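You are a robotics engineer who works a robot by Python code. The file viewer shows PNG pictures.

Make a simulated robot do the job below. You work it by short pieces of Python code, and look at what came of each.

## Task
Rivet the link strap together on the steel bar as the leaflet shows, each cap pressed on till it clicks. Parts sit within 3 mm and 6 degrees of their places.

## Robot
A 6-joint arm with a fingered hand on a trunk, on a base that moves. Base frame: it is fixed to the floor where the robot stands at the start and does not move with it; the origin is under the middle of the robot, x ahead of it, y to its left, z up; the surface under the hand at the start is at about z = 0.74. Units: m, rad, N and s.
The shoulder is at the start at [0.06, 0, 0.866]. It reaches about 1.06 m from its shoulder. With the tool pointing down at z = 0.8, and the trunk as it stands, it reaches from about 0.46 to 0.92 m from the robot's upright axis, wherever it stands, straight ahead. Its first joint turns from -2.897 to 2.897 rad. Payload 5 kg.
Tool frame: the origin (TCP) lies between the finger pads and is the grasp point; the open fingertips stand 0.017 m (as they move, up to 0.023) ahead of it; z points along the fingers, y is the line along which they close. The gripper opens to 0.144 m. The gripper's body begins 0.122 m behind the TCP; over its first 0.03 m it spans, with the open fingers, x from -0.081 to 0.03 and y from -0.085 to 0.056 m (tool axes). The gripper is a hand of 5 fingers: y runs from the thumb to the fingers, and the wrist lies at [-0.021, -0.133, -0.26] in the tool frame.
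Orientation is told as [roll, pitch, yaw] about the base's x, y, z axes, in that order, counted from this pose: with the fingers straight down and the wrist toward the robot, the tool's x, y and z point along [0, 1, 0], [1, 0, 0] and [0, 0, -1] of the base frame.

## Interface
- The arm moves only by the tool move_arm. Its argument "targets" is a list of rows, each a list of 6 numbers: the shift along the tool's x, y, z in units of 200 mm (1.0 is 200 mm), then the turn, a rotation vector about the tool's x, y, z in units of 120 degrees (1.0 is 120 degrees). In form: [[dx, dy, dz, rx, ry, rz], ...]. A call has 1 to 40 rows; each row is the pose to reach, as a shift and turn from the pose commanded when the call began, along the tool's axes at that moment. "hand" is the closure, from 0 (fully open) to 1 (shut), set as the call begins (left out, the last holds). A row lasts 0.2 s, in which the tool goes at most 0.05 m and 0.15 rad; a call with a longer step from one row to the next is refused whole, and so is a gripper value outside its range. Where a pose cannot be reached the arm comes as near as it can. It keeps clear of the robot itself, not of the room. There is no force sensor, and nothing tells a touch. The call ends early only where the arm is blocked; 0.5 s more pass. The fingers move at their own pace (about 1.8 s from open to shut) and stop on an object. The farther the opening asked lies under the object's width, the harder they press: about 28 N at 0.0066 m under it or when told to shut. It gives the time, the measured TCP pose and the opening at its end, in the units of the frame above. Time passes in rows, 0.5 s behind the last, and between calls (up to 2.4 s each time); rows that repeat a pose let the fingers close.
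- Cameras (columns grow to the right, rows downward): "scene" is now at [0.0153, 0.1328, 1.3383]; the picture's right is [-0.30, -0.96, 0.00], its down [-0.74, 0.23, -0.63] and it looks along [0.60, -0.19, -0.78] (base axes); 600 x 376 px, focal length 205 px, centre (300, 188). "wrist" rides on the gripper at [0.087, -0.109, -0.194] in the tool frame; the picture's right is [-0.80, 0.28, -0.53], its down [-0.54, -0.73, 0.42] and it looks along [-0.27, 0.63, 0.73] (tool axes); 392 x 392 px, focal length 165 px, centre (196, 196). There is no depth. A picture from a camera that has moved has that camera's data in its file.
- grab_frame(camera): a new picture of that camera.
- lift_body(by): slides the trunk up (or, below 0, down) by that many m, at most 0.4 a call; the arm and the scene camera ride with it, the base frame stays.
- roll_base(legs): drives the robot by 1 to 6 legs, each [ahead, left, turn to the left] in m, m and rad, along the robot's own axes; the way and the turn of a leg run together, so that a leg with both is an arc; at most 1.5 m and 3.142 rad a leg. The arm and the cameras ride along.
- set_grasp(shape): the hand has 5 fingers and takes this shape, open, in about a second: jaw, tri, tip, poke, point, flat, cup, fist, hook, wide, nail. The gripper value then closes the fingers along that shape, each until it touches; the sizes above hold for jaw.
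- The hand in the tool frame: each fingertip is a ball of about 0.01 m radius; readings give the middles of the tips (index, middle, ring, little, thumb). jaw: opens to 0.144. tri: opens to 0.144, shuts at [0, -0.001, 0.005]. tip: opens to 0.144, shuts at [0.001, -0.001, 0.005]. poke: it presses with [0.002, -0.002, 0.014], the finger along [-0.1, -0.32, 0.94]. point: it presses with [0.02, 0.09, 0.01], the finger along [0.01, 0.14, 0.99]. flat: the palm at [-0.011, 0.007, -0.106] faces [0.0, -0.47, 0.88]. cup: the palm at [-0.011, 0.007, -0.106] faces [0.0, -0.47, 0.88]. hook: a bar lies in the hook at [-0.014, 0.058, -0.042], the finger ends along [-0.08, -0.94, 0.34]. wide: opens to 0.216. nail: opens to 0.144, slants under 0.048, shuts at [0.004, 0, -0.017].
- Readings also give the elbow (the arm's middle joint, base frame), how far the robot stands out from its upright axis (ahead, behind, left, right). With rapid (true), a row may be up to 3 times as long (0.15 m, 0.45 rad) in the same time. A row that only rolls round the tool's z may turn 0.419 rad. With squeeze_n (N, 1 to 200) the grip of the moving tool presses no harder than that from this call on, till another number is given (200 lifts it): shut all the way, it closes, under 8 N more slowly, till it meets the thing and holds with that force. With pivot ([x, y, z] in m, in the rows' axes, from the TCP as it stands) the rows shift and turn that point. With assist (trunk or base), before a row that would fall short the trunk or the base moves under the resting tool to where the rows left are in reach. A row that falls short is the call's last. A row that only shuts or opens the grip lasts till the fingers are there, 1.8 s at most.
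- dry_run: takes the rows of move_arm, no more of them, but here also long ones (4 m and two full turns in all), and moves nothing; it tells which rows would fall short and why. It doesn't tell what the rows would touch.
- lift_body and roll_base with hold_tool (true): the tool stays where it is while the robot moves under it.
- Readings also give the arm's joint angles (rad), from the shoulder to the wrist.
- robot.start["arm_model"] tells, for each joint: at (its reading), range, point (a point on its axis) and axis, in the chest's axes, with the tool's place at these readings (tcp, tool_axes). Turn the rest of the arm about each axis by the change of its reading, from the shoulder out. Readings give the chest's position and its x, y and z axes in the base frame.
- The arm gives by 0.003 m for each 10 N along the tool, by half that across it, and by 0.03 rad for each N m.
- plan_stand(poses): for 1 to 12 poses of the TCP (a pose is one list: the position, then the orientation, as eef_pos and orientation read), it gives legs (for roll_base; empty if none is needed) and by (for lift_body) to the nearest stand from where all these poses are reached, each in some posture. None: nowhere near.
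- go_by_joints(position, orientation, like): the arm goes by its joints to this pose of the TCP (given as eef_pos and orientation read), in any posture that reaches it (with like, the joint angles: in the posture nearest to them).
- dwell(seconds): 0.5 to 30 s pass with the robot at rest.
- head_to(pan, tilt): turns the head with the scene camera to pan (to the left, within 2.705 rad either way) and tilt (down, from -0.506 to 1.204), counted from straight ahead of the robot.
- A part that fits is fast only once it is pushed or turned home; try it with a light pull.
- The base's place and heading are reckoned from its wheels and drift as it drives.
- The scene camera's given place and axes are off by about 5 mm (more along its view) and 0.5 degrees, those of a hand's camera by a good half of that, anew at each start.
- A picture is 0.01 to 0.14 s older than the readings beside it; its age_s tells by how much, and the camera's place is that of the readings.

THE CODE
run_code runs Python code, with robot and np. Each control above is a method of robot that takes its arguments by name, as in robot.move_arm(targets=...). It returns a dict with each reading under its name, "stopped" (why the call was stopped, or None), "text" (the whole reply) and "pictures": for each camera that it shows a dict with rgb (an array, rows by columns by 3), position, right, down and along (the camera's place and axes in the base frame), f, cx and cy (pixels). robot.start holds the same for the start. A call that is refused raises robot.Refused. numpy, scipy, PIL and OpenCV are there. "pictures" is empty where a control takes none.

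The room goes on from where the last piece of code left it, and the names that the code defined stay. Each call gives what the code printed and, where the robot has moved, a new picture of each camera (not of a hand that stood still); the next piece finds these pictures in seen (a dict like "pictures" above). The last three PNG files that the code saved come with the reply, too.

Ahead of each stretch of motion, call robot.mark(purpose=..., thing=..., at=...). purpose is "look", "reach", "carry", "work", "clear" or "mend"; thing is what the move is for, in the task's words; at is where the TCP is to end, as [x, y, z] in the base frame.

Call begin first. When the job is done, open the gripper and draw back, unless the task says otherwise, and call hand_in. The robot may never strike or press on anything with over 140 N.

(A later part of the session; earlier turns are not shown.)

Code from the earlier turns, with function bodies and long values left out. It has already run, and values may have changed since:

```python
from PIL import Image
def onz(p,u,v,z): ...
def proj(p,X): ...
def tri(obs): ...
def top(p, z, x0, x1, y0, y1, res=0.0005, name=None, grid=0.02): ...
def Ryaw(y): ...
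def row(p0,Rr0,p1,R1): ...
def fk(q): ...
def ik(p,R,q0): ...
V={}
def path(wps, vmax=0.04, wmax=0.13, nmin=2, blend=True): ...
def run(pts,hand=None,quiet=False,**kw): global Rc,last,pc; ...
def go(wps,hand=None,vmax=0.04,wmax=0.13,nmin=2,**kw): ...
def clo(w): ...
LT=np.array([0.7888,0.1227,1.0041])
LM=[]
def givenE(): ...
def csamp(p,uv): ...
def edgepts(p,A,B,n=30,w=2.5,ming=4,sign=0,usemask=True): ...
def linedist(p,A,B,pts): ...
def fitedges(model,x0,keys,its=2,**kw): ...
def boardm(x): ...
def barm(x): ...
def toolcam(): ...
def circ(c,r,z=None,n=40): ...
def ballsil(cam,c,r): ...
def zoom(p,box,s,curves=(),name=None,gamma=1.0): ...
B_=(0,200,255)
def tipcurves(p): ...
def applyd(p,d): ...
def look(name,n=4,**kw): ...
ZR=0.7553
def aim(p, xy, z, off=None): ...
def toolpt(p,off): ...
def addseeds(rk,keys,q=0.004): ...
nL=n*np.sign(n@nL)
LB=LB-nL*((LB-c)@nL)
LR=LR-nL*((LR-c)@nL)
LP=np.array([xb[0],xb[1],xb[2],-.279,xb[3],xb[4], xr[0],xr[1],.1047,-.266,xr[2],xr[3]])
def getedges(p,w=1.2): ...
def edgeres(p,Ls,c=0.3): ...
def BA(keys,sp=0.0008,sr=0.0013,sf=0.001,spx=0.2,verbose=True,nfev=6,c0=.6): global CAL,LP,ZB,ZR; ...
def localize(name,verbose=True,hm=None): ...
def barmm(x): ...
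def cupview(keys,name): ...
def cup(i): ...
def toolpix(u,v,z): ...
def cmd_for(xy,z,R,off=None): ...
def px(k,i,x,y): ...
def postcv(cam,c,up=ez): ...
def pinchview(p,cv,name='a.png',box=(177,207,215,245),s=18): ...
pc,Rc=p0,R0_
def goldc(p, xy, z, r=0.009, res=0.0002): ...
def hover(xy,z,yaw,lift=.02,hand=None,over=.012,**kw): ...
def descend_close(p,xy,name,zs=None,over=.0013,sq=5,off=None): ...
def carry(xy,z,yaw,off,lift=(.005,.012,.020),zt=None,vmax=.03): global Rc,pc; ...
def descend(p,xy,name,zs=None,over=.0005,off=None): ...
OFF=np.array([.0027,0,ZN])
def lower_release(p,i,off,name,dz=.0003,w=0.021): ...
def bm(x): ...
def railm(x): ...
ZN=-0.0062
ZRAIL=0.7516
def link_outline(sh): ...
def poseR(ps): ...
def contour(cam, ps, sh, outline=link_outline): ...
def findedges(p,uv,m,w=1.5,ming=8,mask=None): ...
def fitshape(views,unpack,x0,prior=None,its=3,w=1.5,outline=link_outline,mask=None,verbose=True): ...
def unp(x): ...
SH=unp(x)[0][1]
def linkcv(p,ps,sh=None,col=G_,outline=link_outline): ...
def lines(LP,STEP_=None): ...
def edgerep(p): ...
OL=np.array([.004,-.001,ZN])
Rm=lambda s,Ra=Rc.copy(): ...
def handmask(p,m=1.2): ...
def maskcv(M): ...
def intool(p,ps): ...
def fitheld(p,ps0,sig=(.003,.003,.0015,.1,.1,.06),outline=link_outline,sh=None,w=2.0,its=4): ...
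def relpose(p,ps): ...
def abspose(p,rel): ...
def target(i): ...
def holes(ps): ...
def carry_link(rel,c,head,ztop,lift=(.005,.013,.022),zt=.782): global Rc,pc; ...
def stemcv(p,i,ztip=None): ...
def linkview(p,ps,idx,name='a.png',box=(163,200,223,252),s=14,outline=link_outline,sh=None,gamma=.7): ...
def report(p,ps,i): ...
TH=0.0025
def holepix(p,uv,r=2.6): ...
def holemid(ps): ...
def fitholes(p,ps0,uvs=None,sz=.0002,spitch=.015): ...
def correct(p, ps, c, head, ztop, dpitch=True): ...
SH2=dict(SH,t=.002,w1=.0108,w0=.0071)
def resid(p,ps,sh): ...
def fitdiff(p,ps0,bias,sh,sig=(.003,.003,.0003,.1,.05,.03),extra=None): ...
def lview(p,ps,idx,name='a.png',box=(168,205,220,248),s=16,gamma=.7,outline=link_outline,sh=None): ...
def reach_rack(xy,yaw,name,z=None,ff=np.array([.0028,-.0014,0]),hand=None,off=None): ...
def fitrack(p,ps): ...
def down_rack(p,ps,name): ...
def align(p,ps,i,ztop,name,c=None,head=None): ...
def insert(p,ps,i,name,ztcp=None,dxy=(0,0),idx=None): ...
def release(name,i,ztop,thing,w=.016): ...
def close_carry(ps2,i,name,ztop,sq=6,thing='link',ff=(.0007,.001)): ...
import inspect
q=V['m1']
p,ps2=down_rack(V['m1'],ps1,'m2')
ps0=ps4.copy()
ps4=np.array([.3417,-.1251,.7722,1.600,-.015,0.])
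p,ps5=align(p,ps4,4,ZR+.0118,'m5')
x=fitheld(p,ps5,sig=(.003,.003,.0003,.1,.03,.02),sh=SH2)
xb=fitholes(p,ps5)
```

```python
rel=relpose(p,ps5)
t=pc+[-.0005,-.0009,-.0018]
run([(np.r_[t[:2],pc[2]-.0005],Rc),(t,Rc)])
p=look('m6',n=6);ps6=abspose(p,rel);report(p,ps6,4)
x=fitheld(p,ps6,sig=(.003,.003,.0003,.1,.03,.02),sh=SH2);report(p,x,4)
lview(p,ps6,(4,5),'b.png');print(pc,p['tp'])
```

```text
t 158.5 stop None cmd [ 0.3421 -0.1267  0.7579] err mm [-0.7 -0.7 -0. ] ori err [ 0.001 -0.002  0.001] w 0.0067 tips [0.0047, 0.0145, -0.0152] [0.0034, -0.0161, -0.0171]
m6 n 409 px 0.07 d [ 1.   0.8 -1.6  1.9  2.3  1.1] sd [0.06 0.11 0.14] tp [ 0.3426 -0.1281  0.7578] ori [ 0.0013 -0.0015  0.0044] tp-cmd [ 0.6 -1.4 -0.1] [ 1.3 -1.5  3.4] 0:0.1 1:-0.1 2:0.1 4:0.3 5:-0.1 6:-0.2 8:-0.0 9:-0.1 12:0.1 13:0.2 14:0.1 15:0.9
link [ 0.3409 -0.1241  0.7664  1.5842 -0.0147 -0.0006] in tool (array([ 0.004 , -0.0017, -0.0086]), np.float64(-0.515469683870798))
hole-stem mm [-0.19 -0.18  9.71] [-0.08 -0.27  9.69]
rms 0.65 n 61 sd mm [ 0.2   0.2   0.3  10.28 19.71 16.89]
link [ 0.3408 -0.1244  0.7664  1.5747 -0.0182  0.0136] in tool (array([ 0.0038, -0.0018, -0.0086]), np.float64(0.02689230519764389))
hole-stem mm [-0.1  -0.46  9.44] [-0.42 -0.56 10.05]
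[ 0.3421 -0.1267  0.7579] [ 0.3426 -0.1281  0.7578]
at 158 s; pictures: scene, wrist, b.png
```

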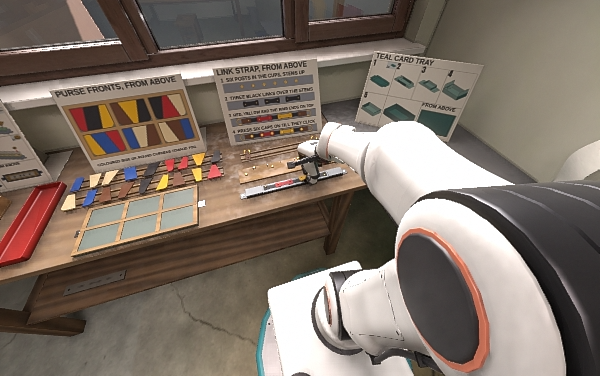

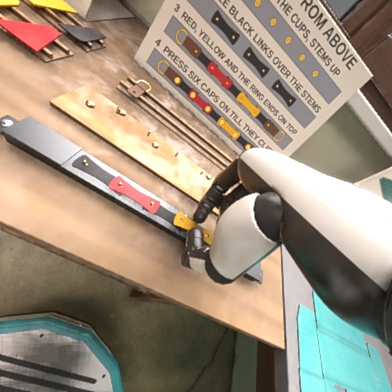

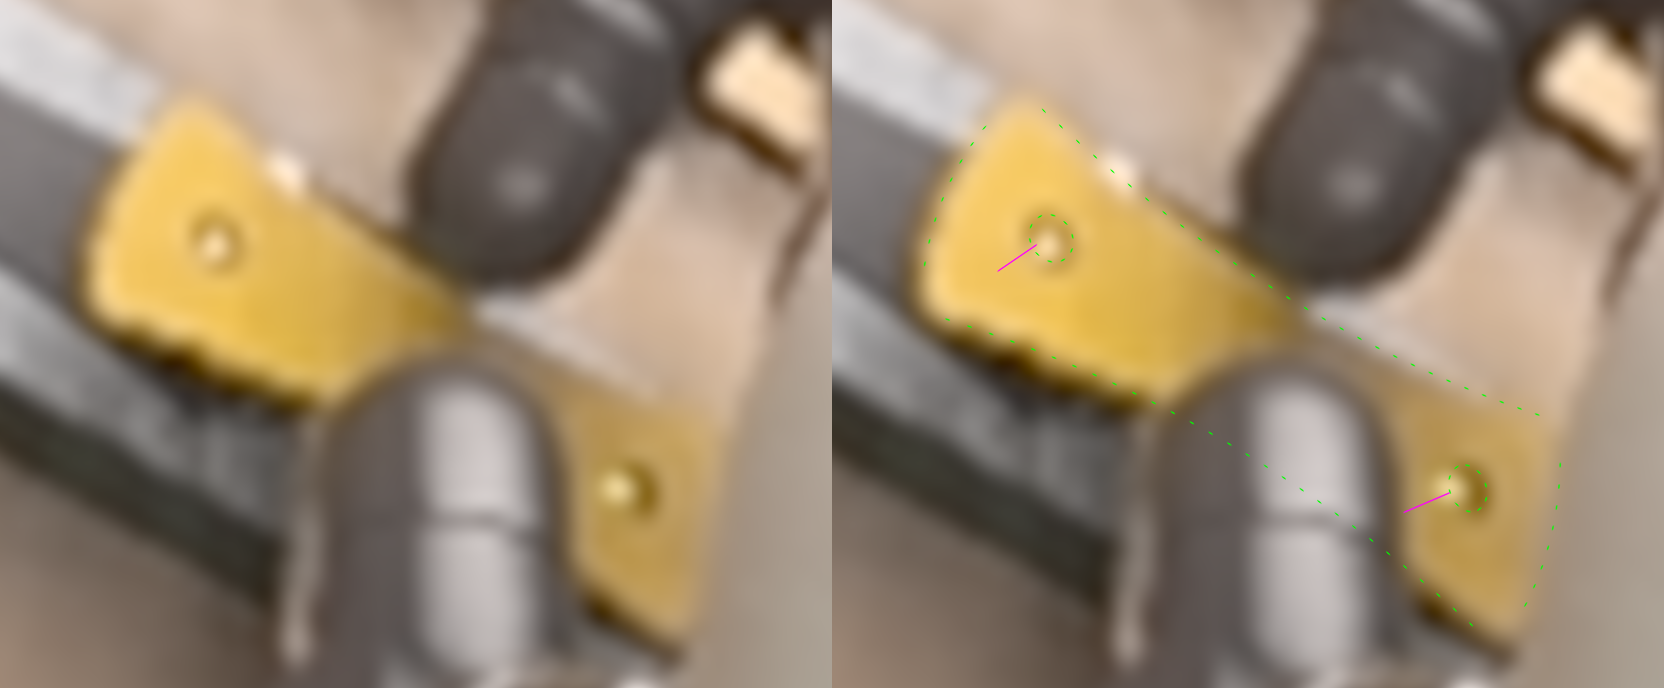

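```python
p,ps8=insert(p,ps6,4,'m8',ztcp=ZR+ZN+.0020,dxy=(.0003,.0003))
report(p,ps8,4);lview(p,ps8,(4,5),'b.png');
# ring ends: pictures so far
ims=[]
for k in ['m4','m5','m6','k8','k5']:
    ims.append(np.array(top(V[k],.7545,.505,.590,.045,.100,.0002,None,0)) if False else None)
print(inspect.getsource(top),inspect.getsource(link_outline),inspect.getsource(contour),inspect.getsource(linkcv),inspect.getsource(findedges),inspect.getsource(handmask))
```

```text
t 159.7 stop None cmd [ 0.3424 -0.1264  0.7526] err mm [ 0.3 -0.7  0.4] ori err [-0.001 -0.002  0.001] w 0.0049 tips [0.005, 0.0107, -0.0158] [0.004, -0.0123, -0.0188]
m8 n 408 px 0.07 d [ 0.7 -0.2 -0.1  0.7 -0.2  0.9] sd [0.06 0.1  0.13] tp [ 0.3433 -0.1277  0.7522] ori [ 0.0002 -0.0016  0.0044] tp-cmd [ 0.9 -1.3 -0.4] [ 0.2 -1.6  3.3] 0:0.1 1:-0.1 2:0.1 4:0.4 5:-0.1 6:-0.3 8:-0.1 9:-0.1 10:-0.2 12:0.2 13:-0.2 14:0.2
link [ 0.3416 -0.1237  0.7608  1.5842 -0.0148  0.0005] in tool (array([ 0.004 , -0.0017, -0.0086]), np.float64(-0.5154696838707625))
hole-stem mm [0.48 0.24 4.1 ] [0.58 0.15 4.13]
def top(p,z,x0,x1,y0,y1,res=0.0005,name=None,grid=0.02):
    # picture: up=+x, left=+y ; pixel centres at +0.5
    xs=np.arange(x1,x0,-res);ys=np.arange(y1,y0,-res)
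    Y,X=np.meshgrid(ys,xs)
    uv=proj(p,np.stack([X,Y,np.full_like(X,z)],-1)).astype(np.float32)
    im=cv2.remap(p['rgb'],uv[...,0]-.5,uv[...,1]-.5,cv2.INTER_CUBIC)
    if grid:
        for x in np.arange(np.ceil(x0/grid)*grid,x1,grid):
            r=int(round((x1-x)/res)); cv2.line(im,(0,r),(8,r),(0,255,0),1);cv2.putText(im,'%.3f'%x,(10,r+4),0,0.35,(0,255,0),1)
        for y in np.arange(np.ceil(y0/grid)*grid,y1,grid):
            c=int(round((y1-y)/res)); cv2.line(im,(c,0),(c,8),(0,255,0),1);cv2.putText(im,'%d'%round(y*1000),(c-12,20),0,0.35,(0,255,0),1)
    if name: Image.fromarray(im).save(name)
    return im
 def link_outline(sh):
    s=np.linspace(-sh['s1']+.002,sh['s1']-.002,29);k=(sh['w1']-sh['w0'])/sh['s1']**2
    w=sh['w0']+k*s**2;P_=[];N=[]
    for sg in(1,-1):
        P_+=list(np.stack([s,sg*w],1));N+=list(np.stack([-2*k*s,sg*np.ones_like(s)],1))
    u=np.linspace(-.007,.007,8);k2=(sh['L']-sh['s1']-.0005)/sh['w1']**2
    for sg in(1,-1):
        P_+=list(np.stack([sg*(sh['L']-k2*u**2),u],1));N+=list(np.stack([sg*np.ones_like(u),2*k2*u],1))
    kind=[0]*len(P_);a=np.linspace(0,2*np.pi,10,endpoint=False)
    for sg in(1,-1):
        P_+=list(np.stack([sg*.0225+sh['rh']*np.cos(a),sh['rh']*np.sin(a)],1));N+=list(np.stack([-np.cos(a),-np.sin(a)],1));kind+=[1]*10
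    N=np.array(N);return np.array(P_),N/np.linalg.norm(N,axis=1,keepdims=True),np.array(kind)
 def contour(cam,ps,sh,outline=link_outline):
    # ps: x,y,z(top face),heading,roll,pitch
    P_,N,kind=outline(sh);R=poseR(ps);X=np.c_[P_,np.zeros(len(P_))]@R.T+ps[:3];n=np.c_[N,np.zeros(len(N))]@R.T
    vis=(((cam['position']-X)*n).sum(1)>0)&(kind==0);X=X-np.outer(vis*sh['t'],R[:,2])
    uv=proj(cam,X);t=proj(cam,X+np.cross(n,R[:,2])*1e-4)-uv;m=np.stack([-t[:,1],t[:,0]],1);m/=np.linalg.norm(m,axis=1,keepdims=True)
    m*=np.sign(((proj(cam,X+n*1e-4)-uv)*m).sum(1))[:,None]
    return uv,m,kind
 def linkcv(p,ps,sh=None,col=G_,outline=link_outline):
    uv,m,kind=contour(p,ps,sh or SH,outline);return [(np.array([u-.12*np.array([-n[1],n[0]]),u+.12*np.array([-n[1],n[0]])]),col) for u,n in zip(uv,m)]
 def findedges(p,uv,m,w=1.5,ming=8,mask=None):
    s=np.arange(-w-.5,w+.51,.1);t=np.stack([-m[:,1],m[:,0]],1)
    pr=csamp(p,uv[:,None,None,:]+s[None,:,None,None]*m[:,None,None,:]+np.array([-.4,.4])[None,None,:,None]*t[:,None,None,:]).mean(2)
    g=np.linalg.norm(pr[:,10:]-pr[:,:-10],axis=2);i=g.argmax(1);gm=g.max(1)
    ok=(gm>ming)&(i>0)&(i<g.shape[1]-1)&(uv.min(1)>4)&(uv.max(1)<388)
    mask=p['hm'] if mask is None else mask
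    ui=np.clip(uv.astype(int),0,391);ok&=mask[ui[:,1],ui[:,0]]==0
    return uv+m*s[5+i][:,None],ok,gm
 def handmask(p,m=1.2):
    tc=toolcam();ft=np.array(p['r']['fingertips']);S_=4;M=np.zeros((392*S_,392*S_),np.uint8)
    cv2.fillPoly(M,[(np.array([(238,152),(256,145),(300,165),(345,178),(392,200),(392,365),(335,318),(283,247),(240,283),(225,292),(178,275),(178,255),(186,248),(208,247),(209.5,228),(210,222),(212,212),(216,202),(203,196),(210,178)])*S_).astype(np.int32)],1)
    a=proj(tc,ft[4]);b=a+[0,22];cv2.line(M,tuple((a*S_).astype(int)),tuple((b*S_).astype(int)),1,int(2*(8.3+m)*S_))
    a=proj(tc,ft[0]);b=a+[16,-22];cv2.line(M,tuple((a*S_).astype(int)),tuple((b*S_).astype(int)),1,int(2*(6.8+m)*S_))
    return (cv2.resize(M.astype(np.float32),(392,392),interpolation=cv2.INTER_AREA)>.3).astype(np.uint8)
at 160 s; pictures: scene, wrist, b.png
```

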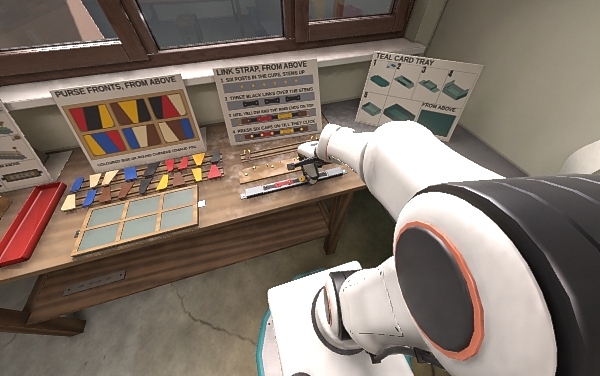

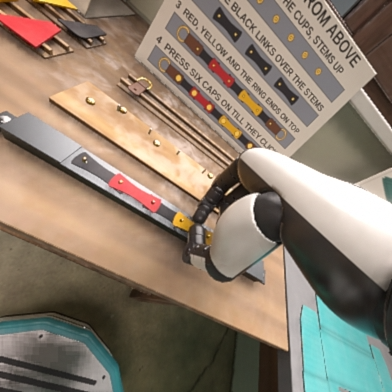

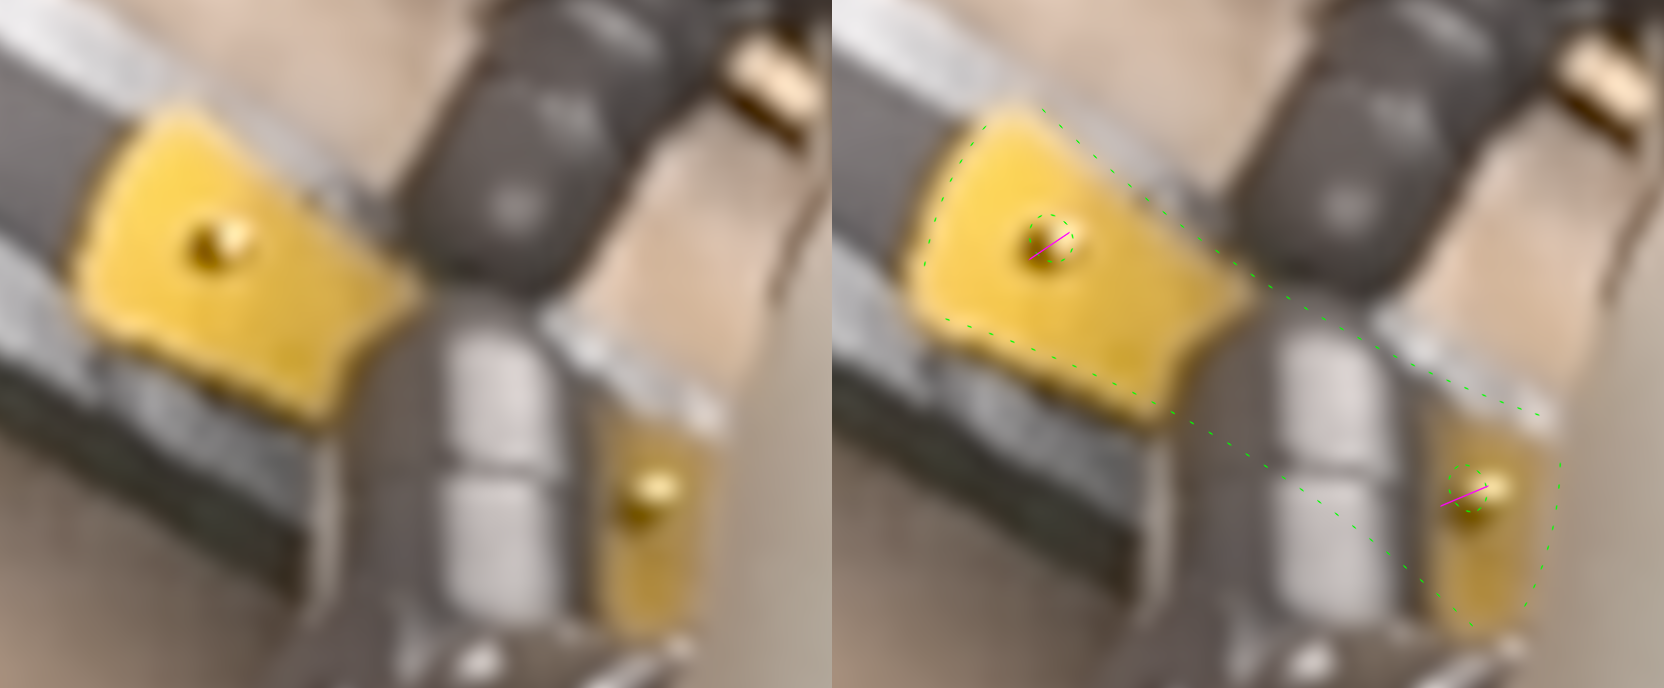

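```python
def bestviews(X,n=8,keys=None):
    out=[]
    for k,q in V.items():
        if 'position' not in q or 'tp' not in q: continue
        if keys and k not in keys: continue
        u=proj(q,np.array(X));d=np.array(X)-q['position']
        if d@q['along']<.02 or u.min()<15 or u.max()>377: continue
        if 'hm' in q and q['hm'][int(u[1]),int(u[0])]: continue
        J=np.array([proj(q,np.array(X)+e*1e-3)-u for e in np.eye(3)[:2]])
        out.append((np.linalg.svd(J)[1][-1].round(3),k,u.round(0)))
    return sorted(out,key=lambda t:-t[0])[:n]
bl=bestviews([.545,.0715,.7545],12);br=bestviews([.545,-.2305,.7545],12)
print(bl);print(br)
a=np.hstack([top(V[k],.7545,.505,.590,.045,.100,.0002,None,.01) for _,k,_ in bl[:6]])
b=np.hstack([top(V[k],.7545,.505,.590,-.258,-.203,.0002,None,.01) for _,k,_ in br[:6]])
Image.fromarray(a).save('a.png');Image.fromarray(b).save('b.png')
```

```text
[(np.float64(1.074), 'j1', array([134., 374.])), (np.float64(0.956), 'i2', array([160., 322.])), (np.float64(0.954), 'i3', array([160., 322.])), (np.float64(0.916), 'i1', array([155., 323.])), (np.float64(0.727), 'h1', array([176., 266.])), (np.float64(0.539), 'a3', array([135., 149.])), (np.float64(0.531), 'a4', array([137., 147.])), (np.float64(0.531), 'a5', array([137., 148.])), (np.float64(0.518), 'a6', array([132., 158.])), (np.float64(0.517), 'a2', array([134., 160.])), (np.float64(0.514), 'a8', array([ 91., 113.])), (np.float64(0.513), 'a9', array([ 91., 113.]))]
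[(np.float64(0.384), 'm1', array([204., 183.])), (np.float64(0.383), 'm2', array([206., 180.])), (np.float64(0.382), 'm3', array([206., 180.])), (np.float64(0.377), 'g1', array([185., 159.])), (np.float64(0.37), 'g2', array([189., 154.])), (np.float64(0.37), 'g3', array([190., 154.])), (np.float64(0.314), 'e1', array([193., 146.])), (np.float64(0.311), 'e2', array([197., 142.])), (np.float64(0.31), 'e3', array([197., 143.])), (np.float64(0.295), 'j1', array([212., 164.])), (np.float64(0.292), 'j2', array([217., 161.])), (np.float64(0.292), 'j3', array([217., 161.]))]
at 160 s; pictures: a.png, b.png
```

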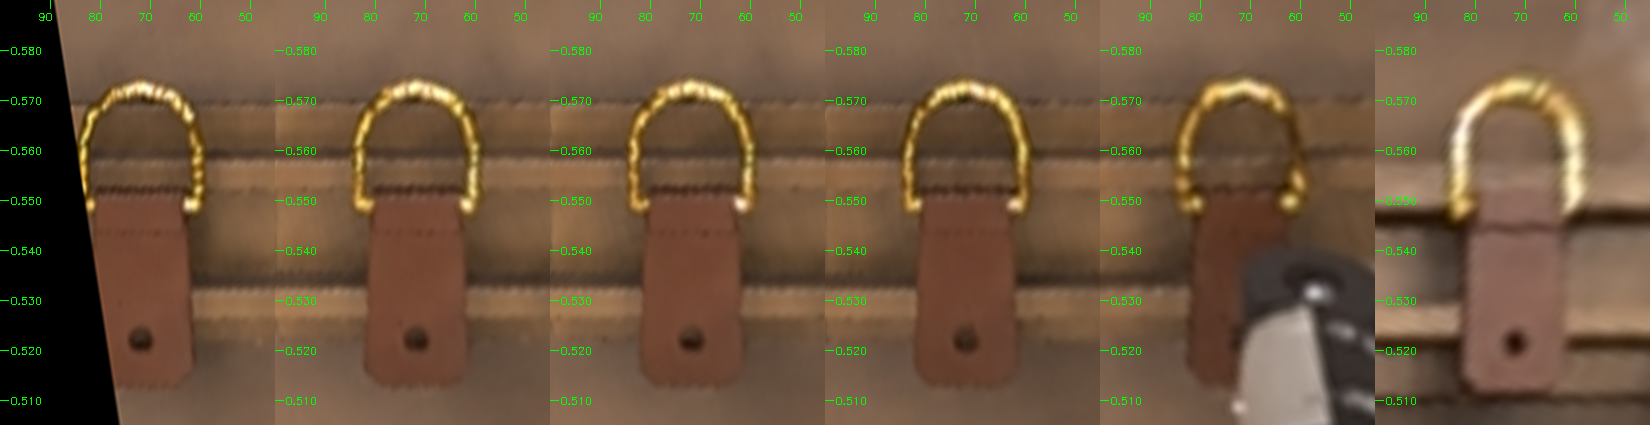

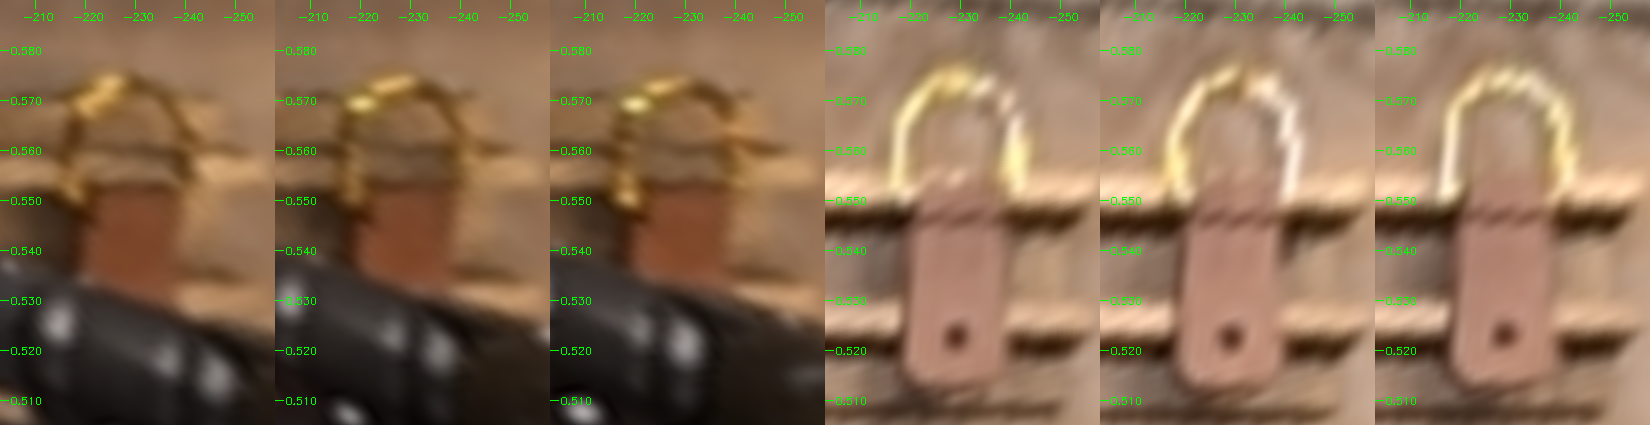

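```python
ims=[zoom(V['i2'],(125,290,195,355),8,[],gamma=.7),zoom(V['h1'],(141,234,211,299),8,[],gamma=.7),zoom(V['a3'],(115,130,155,167),14,[],gamma=.8)]
H=min(i.shape[0] for i in ims);Image.fromarray(np.hstack([i[:H] for i in ims])).save('a.png')
Image.fromarray(np.hstack([top(V[k],.7545,.505,.580,.052,.092,.0001,None,.005) for k in ['j1','i2','i1','a3']])).save('b.png')
for k in ['j1','i2','i1','h1','a3','a8']: print(k,V[k]['position'])
```

```text
j1 [0.6247 0.0352 0.9524]
i2 [0.6265 0.0736 0.9399]
i1 [0.6272 0.0716 0.9525]
h1 [0.6335 0.1202 0.9555]
a3 [0.4268 0.1928 0.939 ]
a8 [0.3559 0.1696 0.9468]
at 160 s; pictures: a.png, b.png
```

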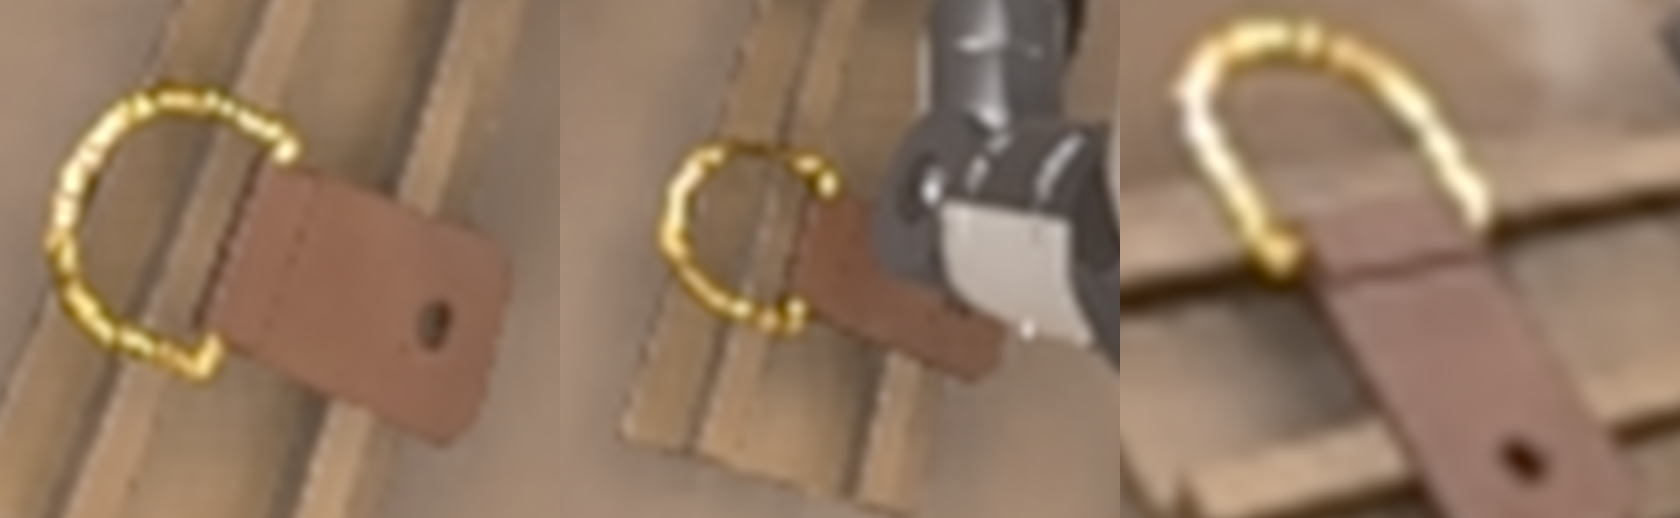

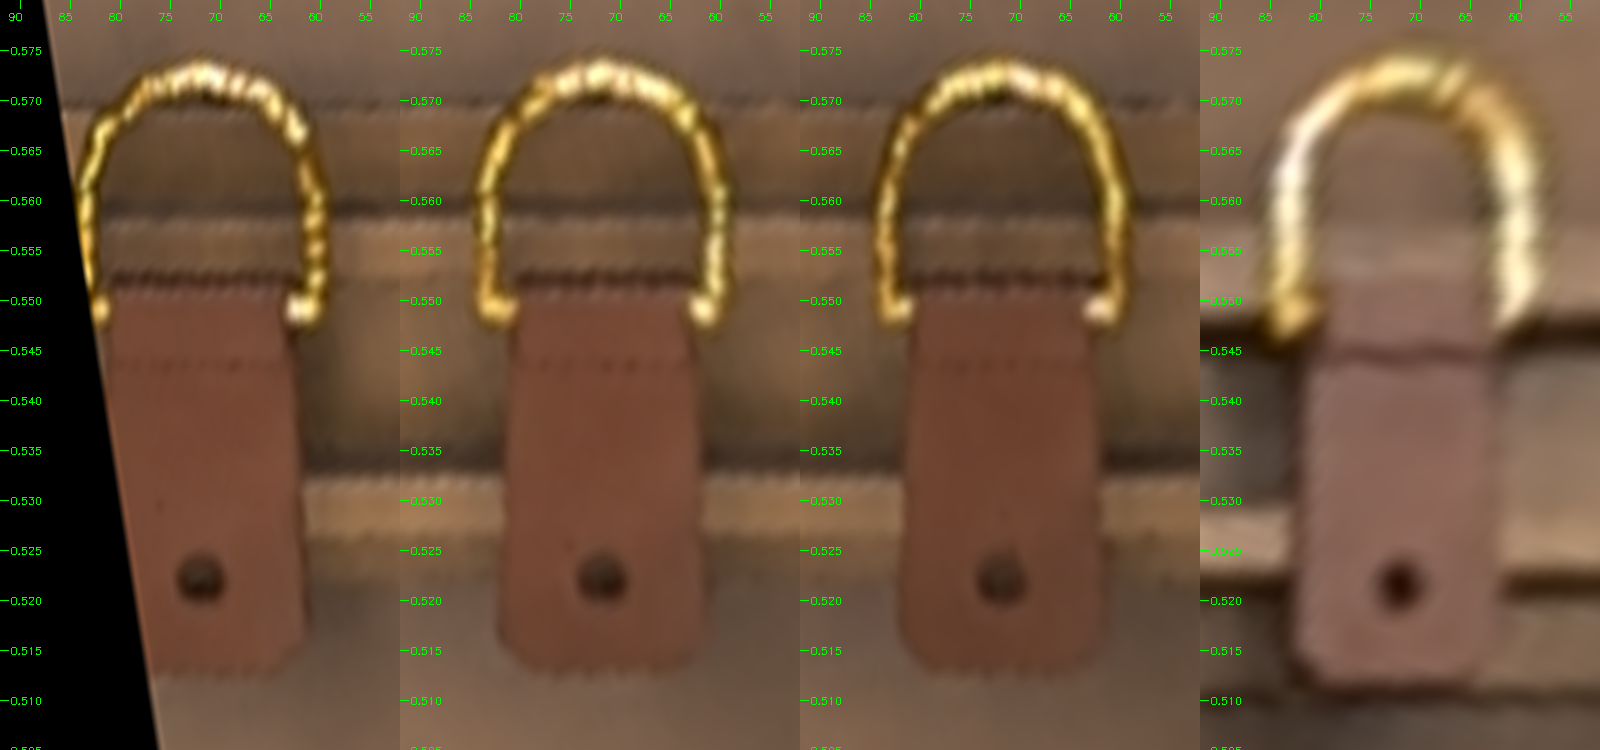

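```python
print(LT,LB,LR,nL,LP)
X=np.array([l['X'] for l in LM if l.get('kind') in ('L','leaf',0) ]) if isinstance(LM,list) else None
print(type(LM), (LM[0].keys() if isinstance(LM,list) else list(LM)[:5]))
import collections
print(collections.Counter([l['kind'] for l in LM]))
for kd in set(l['kind'] for l in LM):
    X=np.array([l['X'] for l in LM if l['kind']==kd]);print(kd,len(X),X.min(0),X.max(0))
```

```text
[0.7888 0.1227 1.0041] [0.635  0.1371 0.7447] [ 0.605  -0.284   0.7471] [ 0.8625 -0.0644 -0.502 ] [ 0.399   0.471   0.1216 -0.2791  0.7479 -0.0015  0.3247  0.3567  0.1064 -0.2642  0.7567 -0.0008]
<class 'list'> dict_keys(['X', 'n', 'ref', 'obs', 'kind', 'e'])
Counter({'leaf': 523, 'tab': 426})
tab 426 [ 0.3016 -0.3102  0.7153] [0.6327 0.3181 0.7797]
leaf 523 [ 0.6087 -0.2686  0.7547] [0.7793 0.108  0.9993]
at 160 s; pictures: none, as the robot has not moved
```

```python
def ring_outline(sh):
    s=np.linspace(-.0035,.021,15);k=(sh['wb']-sh['wa'])/.025
    w=sh['wa']+k*s;P_=[];N=[]
    for sg in(1,-1):
        P_+=list(np.stack([s,sg*w],1));N+=list(np.stack([-k*np.ones_like(s),sg*np.ones_like(s)],1))
    u=np.linspace(-.0055,.0055,8)
    P_+=list(np.stack([-sh['L']+0*u,u],1));N+=list(np.stack([-np.ones_like(u),0*u],1))
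    kind=[0]*len(P_);a=np.linspace(0,2*np.pi,12,endpoint=False)
    P_+=list(np.stack([sh['rh']*np.cos(a),sh['rh']*np.sin(a)],1));N+=list(np.stack([-np.cos(a),-np.sin(a)],1));kind+=[1]*12
    N=np.array(N);return np.array(P_),N/np.linalg.norm(N,axis=1,keepdims=True),np.array(kind)
SR=dict(wa=.0102,wb=.0091,L=.009,rh=.0022,t=.001)
def ringcv(p,ps,col=B_):
    a=np.linspace(-np.pi/2,np.pi/2,25);L=np.r_[[[.0273,-.0115]],np.stack([.0375+.0132*np.cos(a),.0115*np.sin(a)],1),[[.0273,.0115]]]
    return [(proj(p,np.c_[L,np.full(len(L),-.0003)]@poseR(ps).T+ps[:3]),col)]
vs=[V[k] for k in ['j1','i2','i1','a3','a4','a6','a8','a2']]
unp=lambda x:[(np.r_[x[:4],0,0],dict(wa=x[4],wb=x[5],L=x[6],rh=x[7],t=x[8]))]
x=fitshape(vs,unp,[.5218,.0718,.7545,0,.0102,.0091,.009,.0022,.001],outline=ring_outline,its=4);print(x)
RL=np.r_[x[:4],0,0];SR=unp(x)[0][1]
vs=[V[k] for k in ['g1','g2','g3','e1','e2','e3']]
x=fitshape(vs,lambda x:[(np.r_[x[:2],RL[2],x[2],0,0],SR)],[.5228,-.229,0.],outline=ring_outline,its=4);print(x)
RR_=np.r_[x[:2],RL[2],x[2],0,0]
def rview(p,ps,idx=(),name='a.png',s=12,gamma=.7,box=None,sh=None):
    if box is None:
        c=proj(p,ps[:3]+poseR(ps)[:,0]*.02);box=(int(c[0])-34,int(c[1])-30,int(c[0])+34,int(c[1])+30)
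    im=np.hstack([zoom(p,box,s,[],gamma=gamma),zoom(p,box,s,linkcv(p,ps,sh or SR,outline=ring_outline)+ringcv(p,ps)+sum([stemcv(p,i) for i in idx],[]),gamma=gamma)])
    if name: Image.fromarray(im).save(name)
    return im
Image.fromarray(np.vstack([rview(V['i2'],RL,name=None),rview(V['g2'],RR_,name=None)])).save('a.png')
```

```text
rms 0.66 n 369 sd mm [0.1  0.05 0.11 4.48 0.07 0.09 0.13 0.07 0.21]
[ 0.5219  0.0718  0.7541 -0.0001  0.0104  0.0088  0.0098  0.0023 -0.0003]
rms 0.74 n 289 sd mm [0.1  0.09 8.38]
[ 0.523  -0.2294 -0.0074]
at 160 s; pictures: a.png
```

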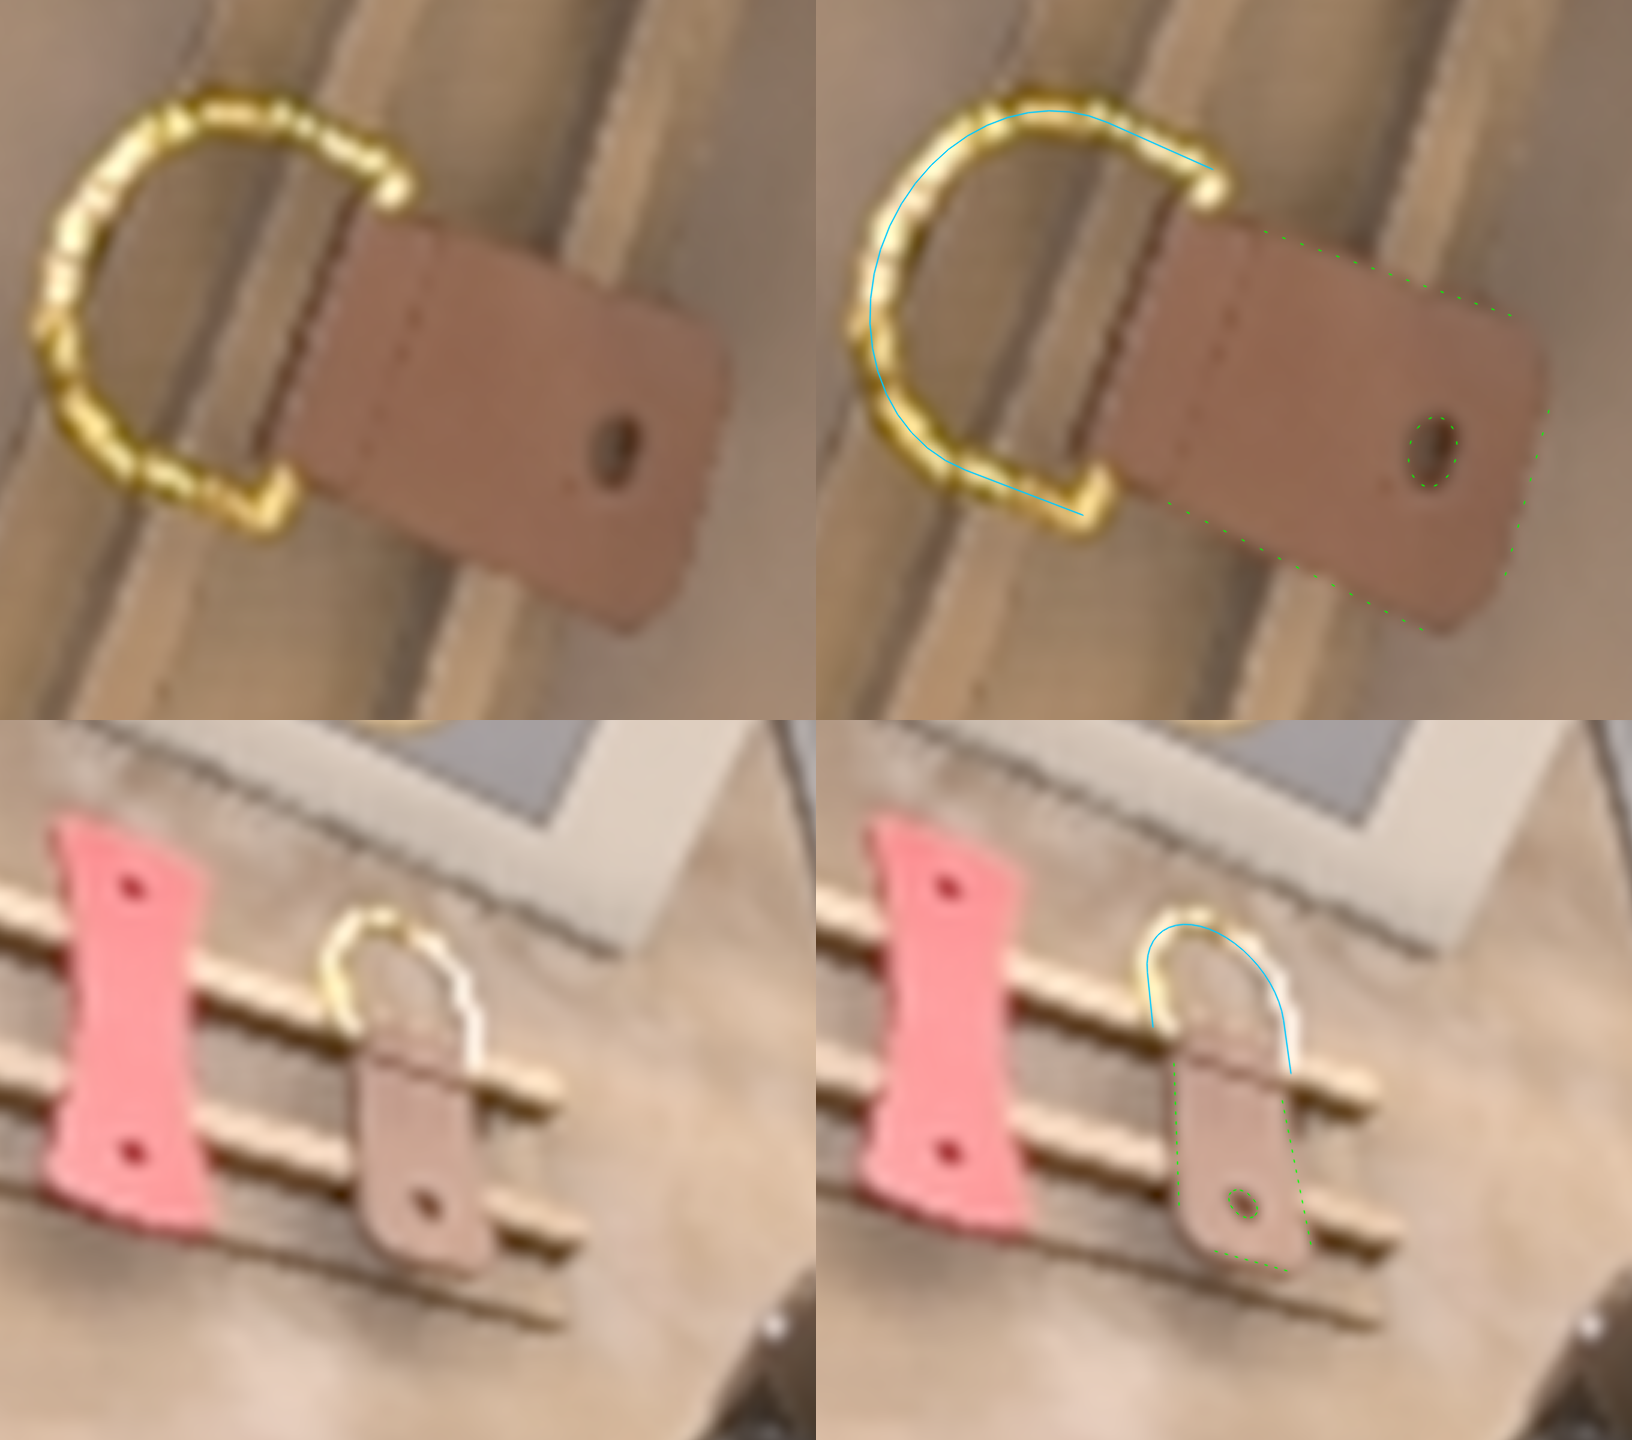

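```python
SR.update(t=.001,L=.0093,wa=.0103,wb=.0089,rh=.0022);RL[2]=RR_[2]=.7543
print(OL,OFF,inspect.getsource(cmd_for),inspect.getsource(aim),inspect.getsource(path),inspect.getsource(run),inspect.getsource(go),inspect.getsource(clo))
def pinchpt(ps,s=.0185): return (ps[:3]+poseR(ps)[:,0]*s)[:2]
for nm,ps,yaw in [('right +90',RR_,np.pi/2),('right -90',RR_,-np.pi/2),('left +90',RL,np.pi/2),('left -90',RL,-np.pi/2)]:
    R=Ryaw(yaw);t=cmd_for(pinchpt(ps),ZRAIL+ZN,R,OL)
    pts=path([(pc+[0,0,.025],Rc),(t+[0,0,.03],R),(t,R)],vmax=.045)
    d=robot.dry_run(targets=[row(pc,Rc,*x) for x in pts]);print(nm,len(pts),d['text'][:400])
print(V['m8']['r']['joint angles'],V['m8']['r']["joints allow a turn about the tool's z of"]);print([ (j['range']) for j in robot.start['arm_model']['joints']] if 'joints' in robot.start['arm_model'] else robot.start['arm_model'])
```

```text
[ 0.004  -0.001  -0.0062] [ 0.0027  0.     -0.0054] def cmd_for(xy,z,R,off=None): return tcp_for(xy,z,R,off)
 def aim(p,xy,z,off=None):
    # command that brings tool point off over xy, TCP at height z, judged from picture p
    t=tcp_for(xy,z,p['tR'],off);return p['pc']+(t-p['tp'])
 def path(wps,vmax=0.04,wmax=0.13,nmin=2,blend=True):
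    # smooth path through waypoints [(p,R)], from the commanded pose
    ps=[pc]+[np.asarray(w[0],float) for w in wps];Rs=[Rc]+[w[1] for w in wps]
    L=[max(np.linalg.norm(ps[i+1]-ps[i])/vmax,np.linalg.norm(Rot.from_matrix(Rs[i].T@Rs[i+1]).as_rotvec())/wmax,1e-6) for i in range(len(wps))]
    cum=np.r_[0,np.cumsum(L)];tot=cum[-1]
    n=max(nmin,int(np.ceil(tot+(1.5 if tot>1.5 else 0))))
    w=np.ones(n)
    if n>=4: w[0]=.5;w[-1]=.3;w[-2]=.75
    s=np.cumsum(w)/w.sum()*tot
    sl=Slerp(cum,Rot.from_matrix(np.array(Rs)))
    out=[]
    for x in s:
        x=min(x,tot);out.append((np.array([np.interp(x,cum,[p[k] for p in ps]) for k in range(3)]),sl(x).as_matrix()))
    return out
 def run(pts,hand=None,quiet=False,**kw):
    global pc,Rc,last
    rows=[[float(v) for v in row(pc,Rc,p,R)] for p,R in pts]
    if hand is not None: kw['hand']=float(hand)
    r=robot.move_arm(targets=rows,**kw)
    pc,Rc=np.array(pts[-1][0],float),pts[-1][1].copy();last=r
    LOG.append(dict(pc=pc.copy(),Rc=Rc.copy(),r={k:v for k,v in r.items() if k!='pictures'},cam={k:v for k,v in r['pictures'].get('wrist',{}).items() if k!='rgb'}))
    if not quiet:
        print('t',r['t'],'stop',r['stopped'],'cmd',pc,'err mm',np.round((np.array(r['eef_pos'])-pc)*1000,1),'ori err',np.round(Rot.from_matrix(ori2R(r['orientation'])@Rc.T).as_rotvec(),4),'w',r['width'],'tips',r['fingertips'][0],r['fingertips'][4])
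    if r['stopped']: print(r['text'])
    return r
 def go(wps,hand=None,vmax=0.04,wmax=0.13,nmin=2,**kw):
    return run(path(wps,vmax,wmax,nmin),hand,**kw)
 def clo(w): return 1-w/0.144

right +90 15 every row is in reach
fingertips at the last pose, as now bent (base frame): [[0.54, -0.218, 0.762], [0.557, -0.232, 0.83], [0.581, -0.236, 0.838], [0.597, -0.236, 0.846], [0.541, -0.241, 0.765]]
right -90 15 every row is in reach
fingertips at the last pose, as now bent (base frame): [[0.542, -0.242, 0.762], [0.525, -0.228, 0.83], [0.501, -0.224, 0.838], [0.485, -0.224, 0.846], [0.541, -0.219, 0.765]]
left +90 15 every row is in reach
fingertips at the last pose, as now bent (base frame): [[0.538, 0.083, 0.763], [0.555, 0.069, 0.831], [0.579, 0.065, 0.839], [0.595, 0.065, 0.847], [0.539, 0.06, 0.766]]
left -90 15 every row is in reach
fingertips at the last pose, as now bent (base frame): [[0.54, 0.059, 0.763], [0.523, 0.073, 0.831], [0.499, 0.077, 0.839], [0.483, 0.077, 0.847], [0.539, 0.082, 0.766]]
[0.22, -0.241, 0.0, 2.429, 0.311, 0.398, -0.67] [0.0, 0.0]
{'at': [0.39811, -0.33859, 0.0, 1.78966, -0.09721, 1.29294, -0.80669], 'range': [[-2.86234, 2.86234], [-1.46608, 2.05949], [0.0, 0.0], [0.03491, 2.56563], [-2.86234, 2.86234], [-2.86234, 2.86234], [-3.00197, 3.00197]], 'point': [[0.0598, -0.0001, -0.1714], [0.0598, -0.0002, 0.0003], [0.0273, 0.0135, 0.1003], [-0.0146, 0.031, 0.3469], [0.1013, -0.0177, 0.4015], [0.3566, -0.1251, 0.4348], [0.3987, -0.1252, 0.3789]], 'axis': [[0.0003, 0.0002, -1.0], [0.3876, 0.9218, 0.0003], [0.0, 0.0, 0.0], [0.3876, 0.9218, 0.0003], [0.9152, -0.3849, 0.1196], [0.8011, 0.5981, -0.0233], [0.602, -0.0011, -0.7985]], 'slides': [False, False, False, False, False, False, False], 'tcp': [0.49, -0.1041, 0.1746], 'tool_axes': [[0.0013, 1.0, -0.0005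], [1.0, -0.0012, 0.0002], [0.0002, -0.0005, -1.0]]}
at 160 s; pictures: scene, wrist
```

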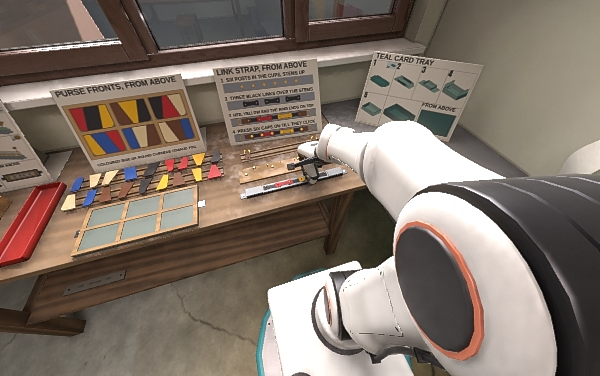

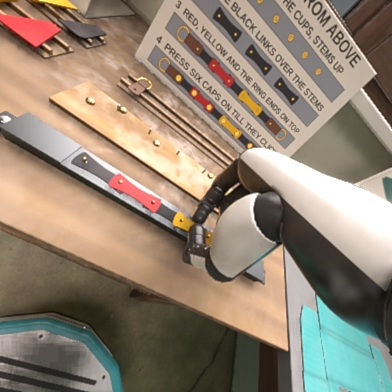

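```python
s=seen['scene']
for uv in [(355,119),(449,140)]: print(onz(s,np.array(uv,float),.74))
q=V['m2']
for uv in [(186,97),(265,108)]: print(onz(q,np.array(uv,float),.74))
for X in [(.62,-.42,.74),(.70,-.45,1.0)]: print(proj(s,np.array(X)))
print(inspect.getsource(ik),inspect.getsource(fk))
```

```text
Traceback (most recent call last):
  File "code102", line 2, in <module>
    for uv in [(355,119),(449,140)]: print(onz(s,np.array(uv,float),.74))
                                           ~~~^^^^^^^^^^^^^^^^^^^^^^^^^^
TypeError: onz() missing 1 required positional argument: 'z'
at 160 s; pictures: none, as the robot has not moved
```

```python
s=seen['scene']
for uv in [(355,119),(449,140)]: print(onz(s,*uv,.74))
q=V['m2']
for uv in [(186,97),(265,108)]: print(onz(q,*uv,.74))
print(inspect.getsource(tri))
try: print(tri([(s,374,52),(q,207,0)]))
except Exception as e: print(e)
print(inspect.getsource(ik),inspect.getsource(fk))
```

```text
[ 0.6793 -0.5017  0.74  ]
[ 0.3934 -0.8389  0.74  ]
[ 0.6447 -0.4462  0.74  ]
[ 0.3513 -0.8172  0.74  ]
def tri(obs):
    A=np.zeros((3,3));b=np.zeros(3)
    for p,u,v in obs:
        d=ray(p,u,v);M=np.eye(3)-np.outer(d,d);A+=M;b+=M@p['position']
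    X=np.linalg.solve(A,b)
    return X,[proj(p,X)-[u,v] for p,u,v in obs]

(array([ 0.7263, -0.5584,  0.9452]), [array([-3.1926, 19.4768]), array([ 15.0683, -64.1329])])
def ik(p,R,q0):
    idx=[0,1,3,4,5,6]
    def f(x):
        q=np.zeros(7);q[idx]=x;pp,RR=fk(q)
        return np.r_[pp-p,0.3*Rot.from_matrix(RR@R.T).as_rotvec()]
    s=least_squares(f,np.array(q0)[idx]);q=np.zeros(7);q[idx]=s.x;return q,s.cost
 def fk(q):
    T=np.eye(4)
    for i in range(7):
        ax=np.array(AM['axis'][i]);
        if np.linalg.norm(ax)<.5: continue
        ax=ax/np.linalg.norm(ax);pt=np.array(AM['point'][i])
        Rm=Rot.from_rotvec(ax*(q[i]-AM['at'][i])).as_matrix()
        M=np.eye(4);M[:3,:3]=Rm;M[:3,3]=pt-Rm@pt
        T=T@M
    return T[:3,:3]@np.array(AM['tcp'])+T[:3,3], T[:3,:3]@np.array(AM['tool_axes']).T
at 160 s; pictures: none, as the robot has not moved
```

```python
p=release('m9',4,ZR+2*TH,'yellow link',w=.020)
xy=pinchpt(RR_)
robot.mark(purpose='reach',thing='ring end',at=[float(xy[0])+.004,float(xy[1]),0.745])
p=reach_rack(xy,RR_[3]+np.pi/2,'n1',z=ZRAIL+.007,ff=np.array([.0015,0,0]))
def fitring(p,ps,mask=None):
    x=fitshape([p],lambda x:[(np.r_[x[:2],ps[2],x[2],0,0],SR)],ps[[0,1,3]],mask=handmask(p) if mask is None else mask,w=2,outline=ring_outline);return np.r_[x[:2],ps[2],x[2],0,0]
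ps1=fitring(p,RR_);print(ps1,intool(p,ps1));rview(p,ps1);
```

```text
t 160.9 stop None cmd [ 0.3424 -0.1264  0.7526] err mm [-0.9 -0.8 -0.9] ori err [ 0.001 -0.002  0.001] w 0.0204 tips [0.0035, 0.0211, -0.0155] [0.0028, -0.0223, -0.0178]
t 164.3 stop None cmd [ 0.547  -0.2285  0.7586] err mm [ 0.3 -0.9 -1. ] ori err [ 0.004  -0.001   0.0036] w 0.0208 tips [0.0035, 0.0211, -0.0155] [0.0028, -0.0223, -0.0178]
n1 n 86 px 0.18 d [0.6 0.4 0.4 3.  1.5 0.5] sd [0.06 0.05 0.09] tp [ 0.5482 -0.2262  0.7568] ori [ 0.0001 -0.0078  1.5686] tp-cmd [ 1.1  2.3 -1.8] [7.8 0.1 5.2] 0:-0.1 1:0.1 2:-0.3 3:0.1 4:-0.2 5:-0.2 6:0.0 7:-0.1 8:-0.1 10:0.2 11:0.9 12:-0.1 13:0.1 14:-0.1 15:0.1
rms 0.55 n 45 sd mm [ 0.21  0.17 21.75]
[ 0.5227 -0.2287  0.7543 -0.0194  0.      0.    ] (array([ 0.0255, -0.0025,  0.0025]), np.float64(-179.01522912433157))
at 164 s; pictures: scene, wrist, c.png, a.png
```

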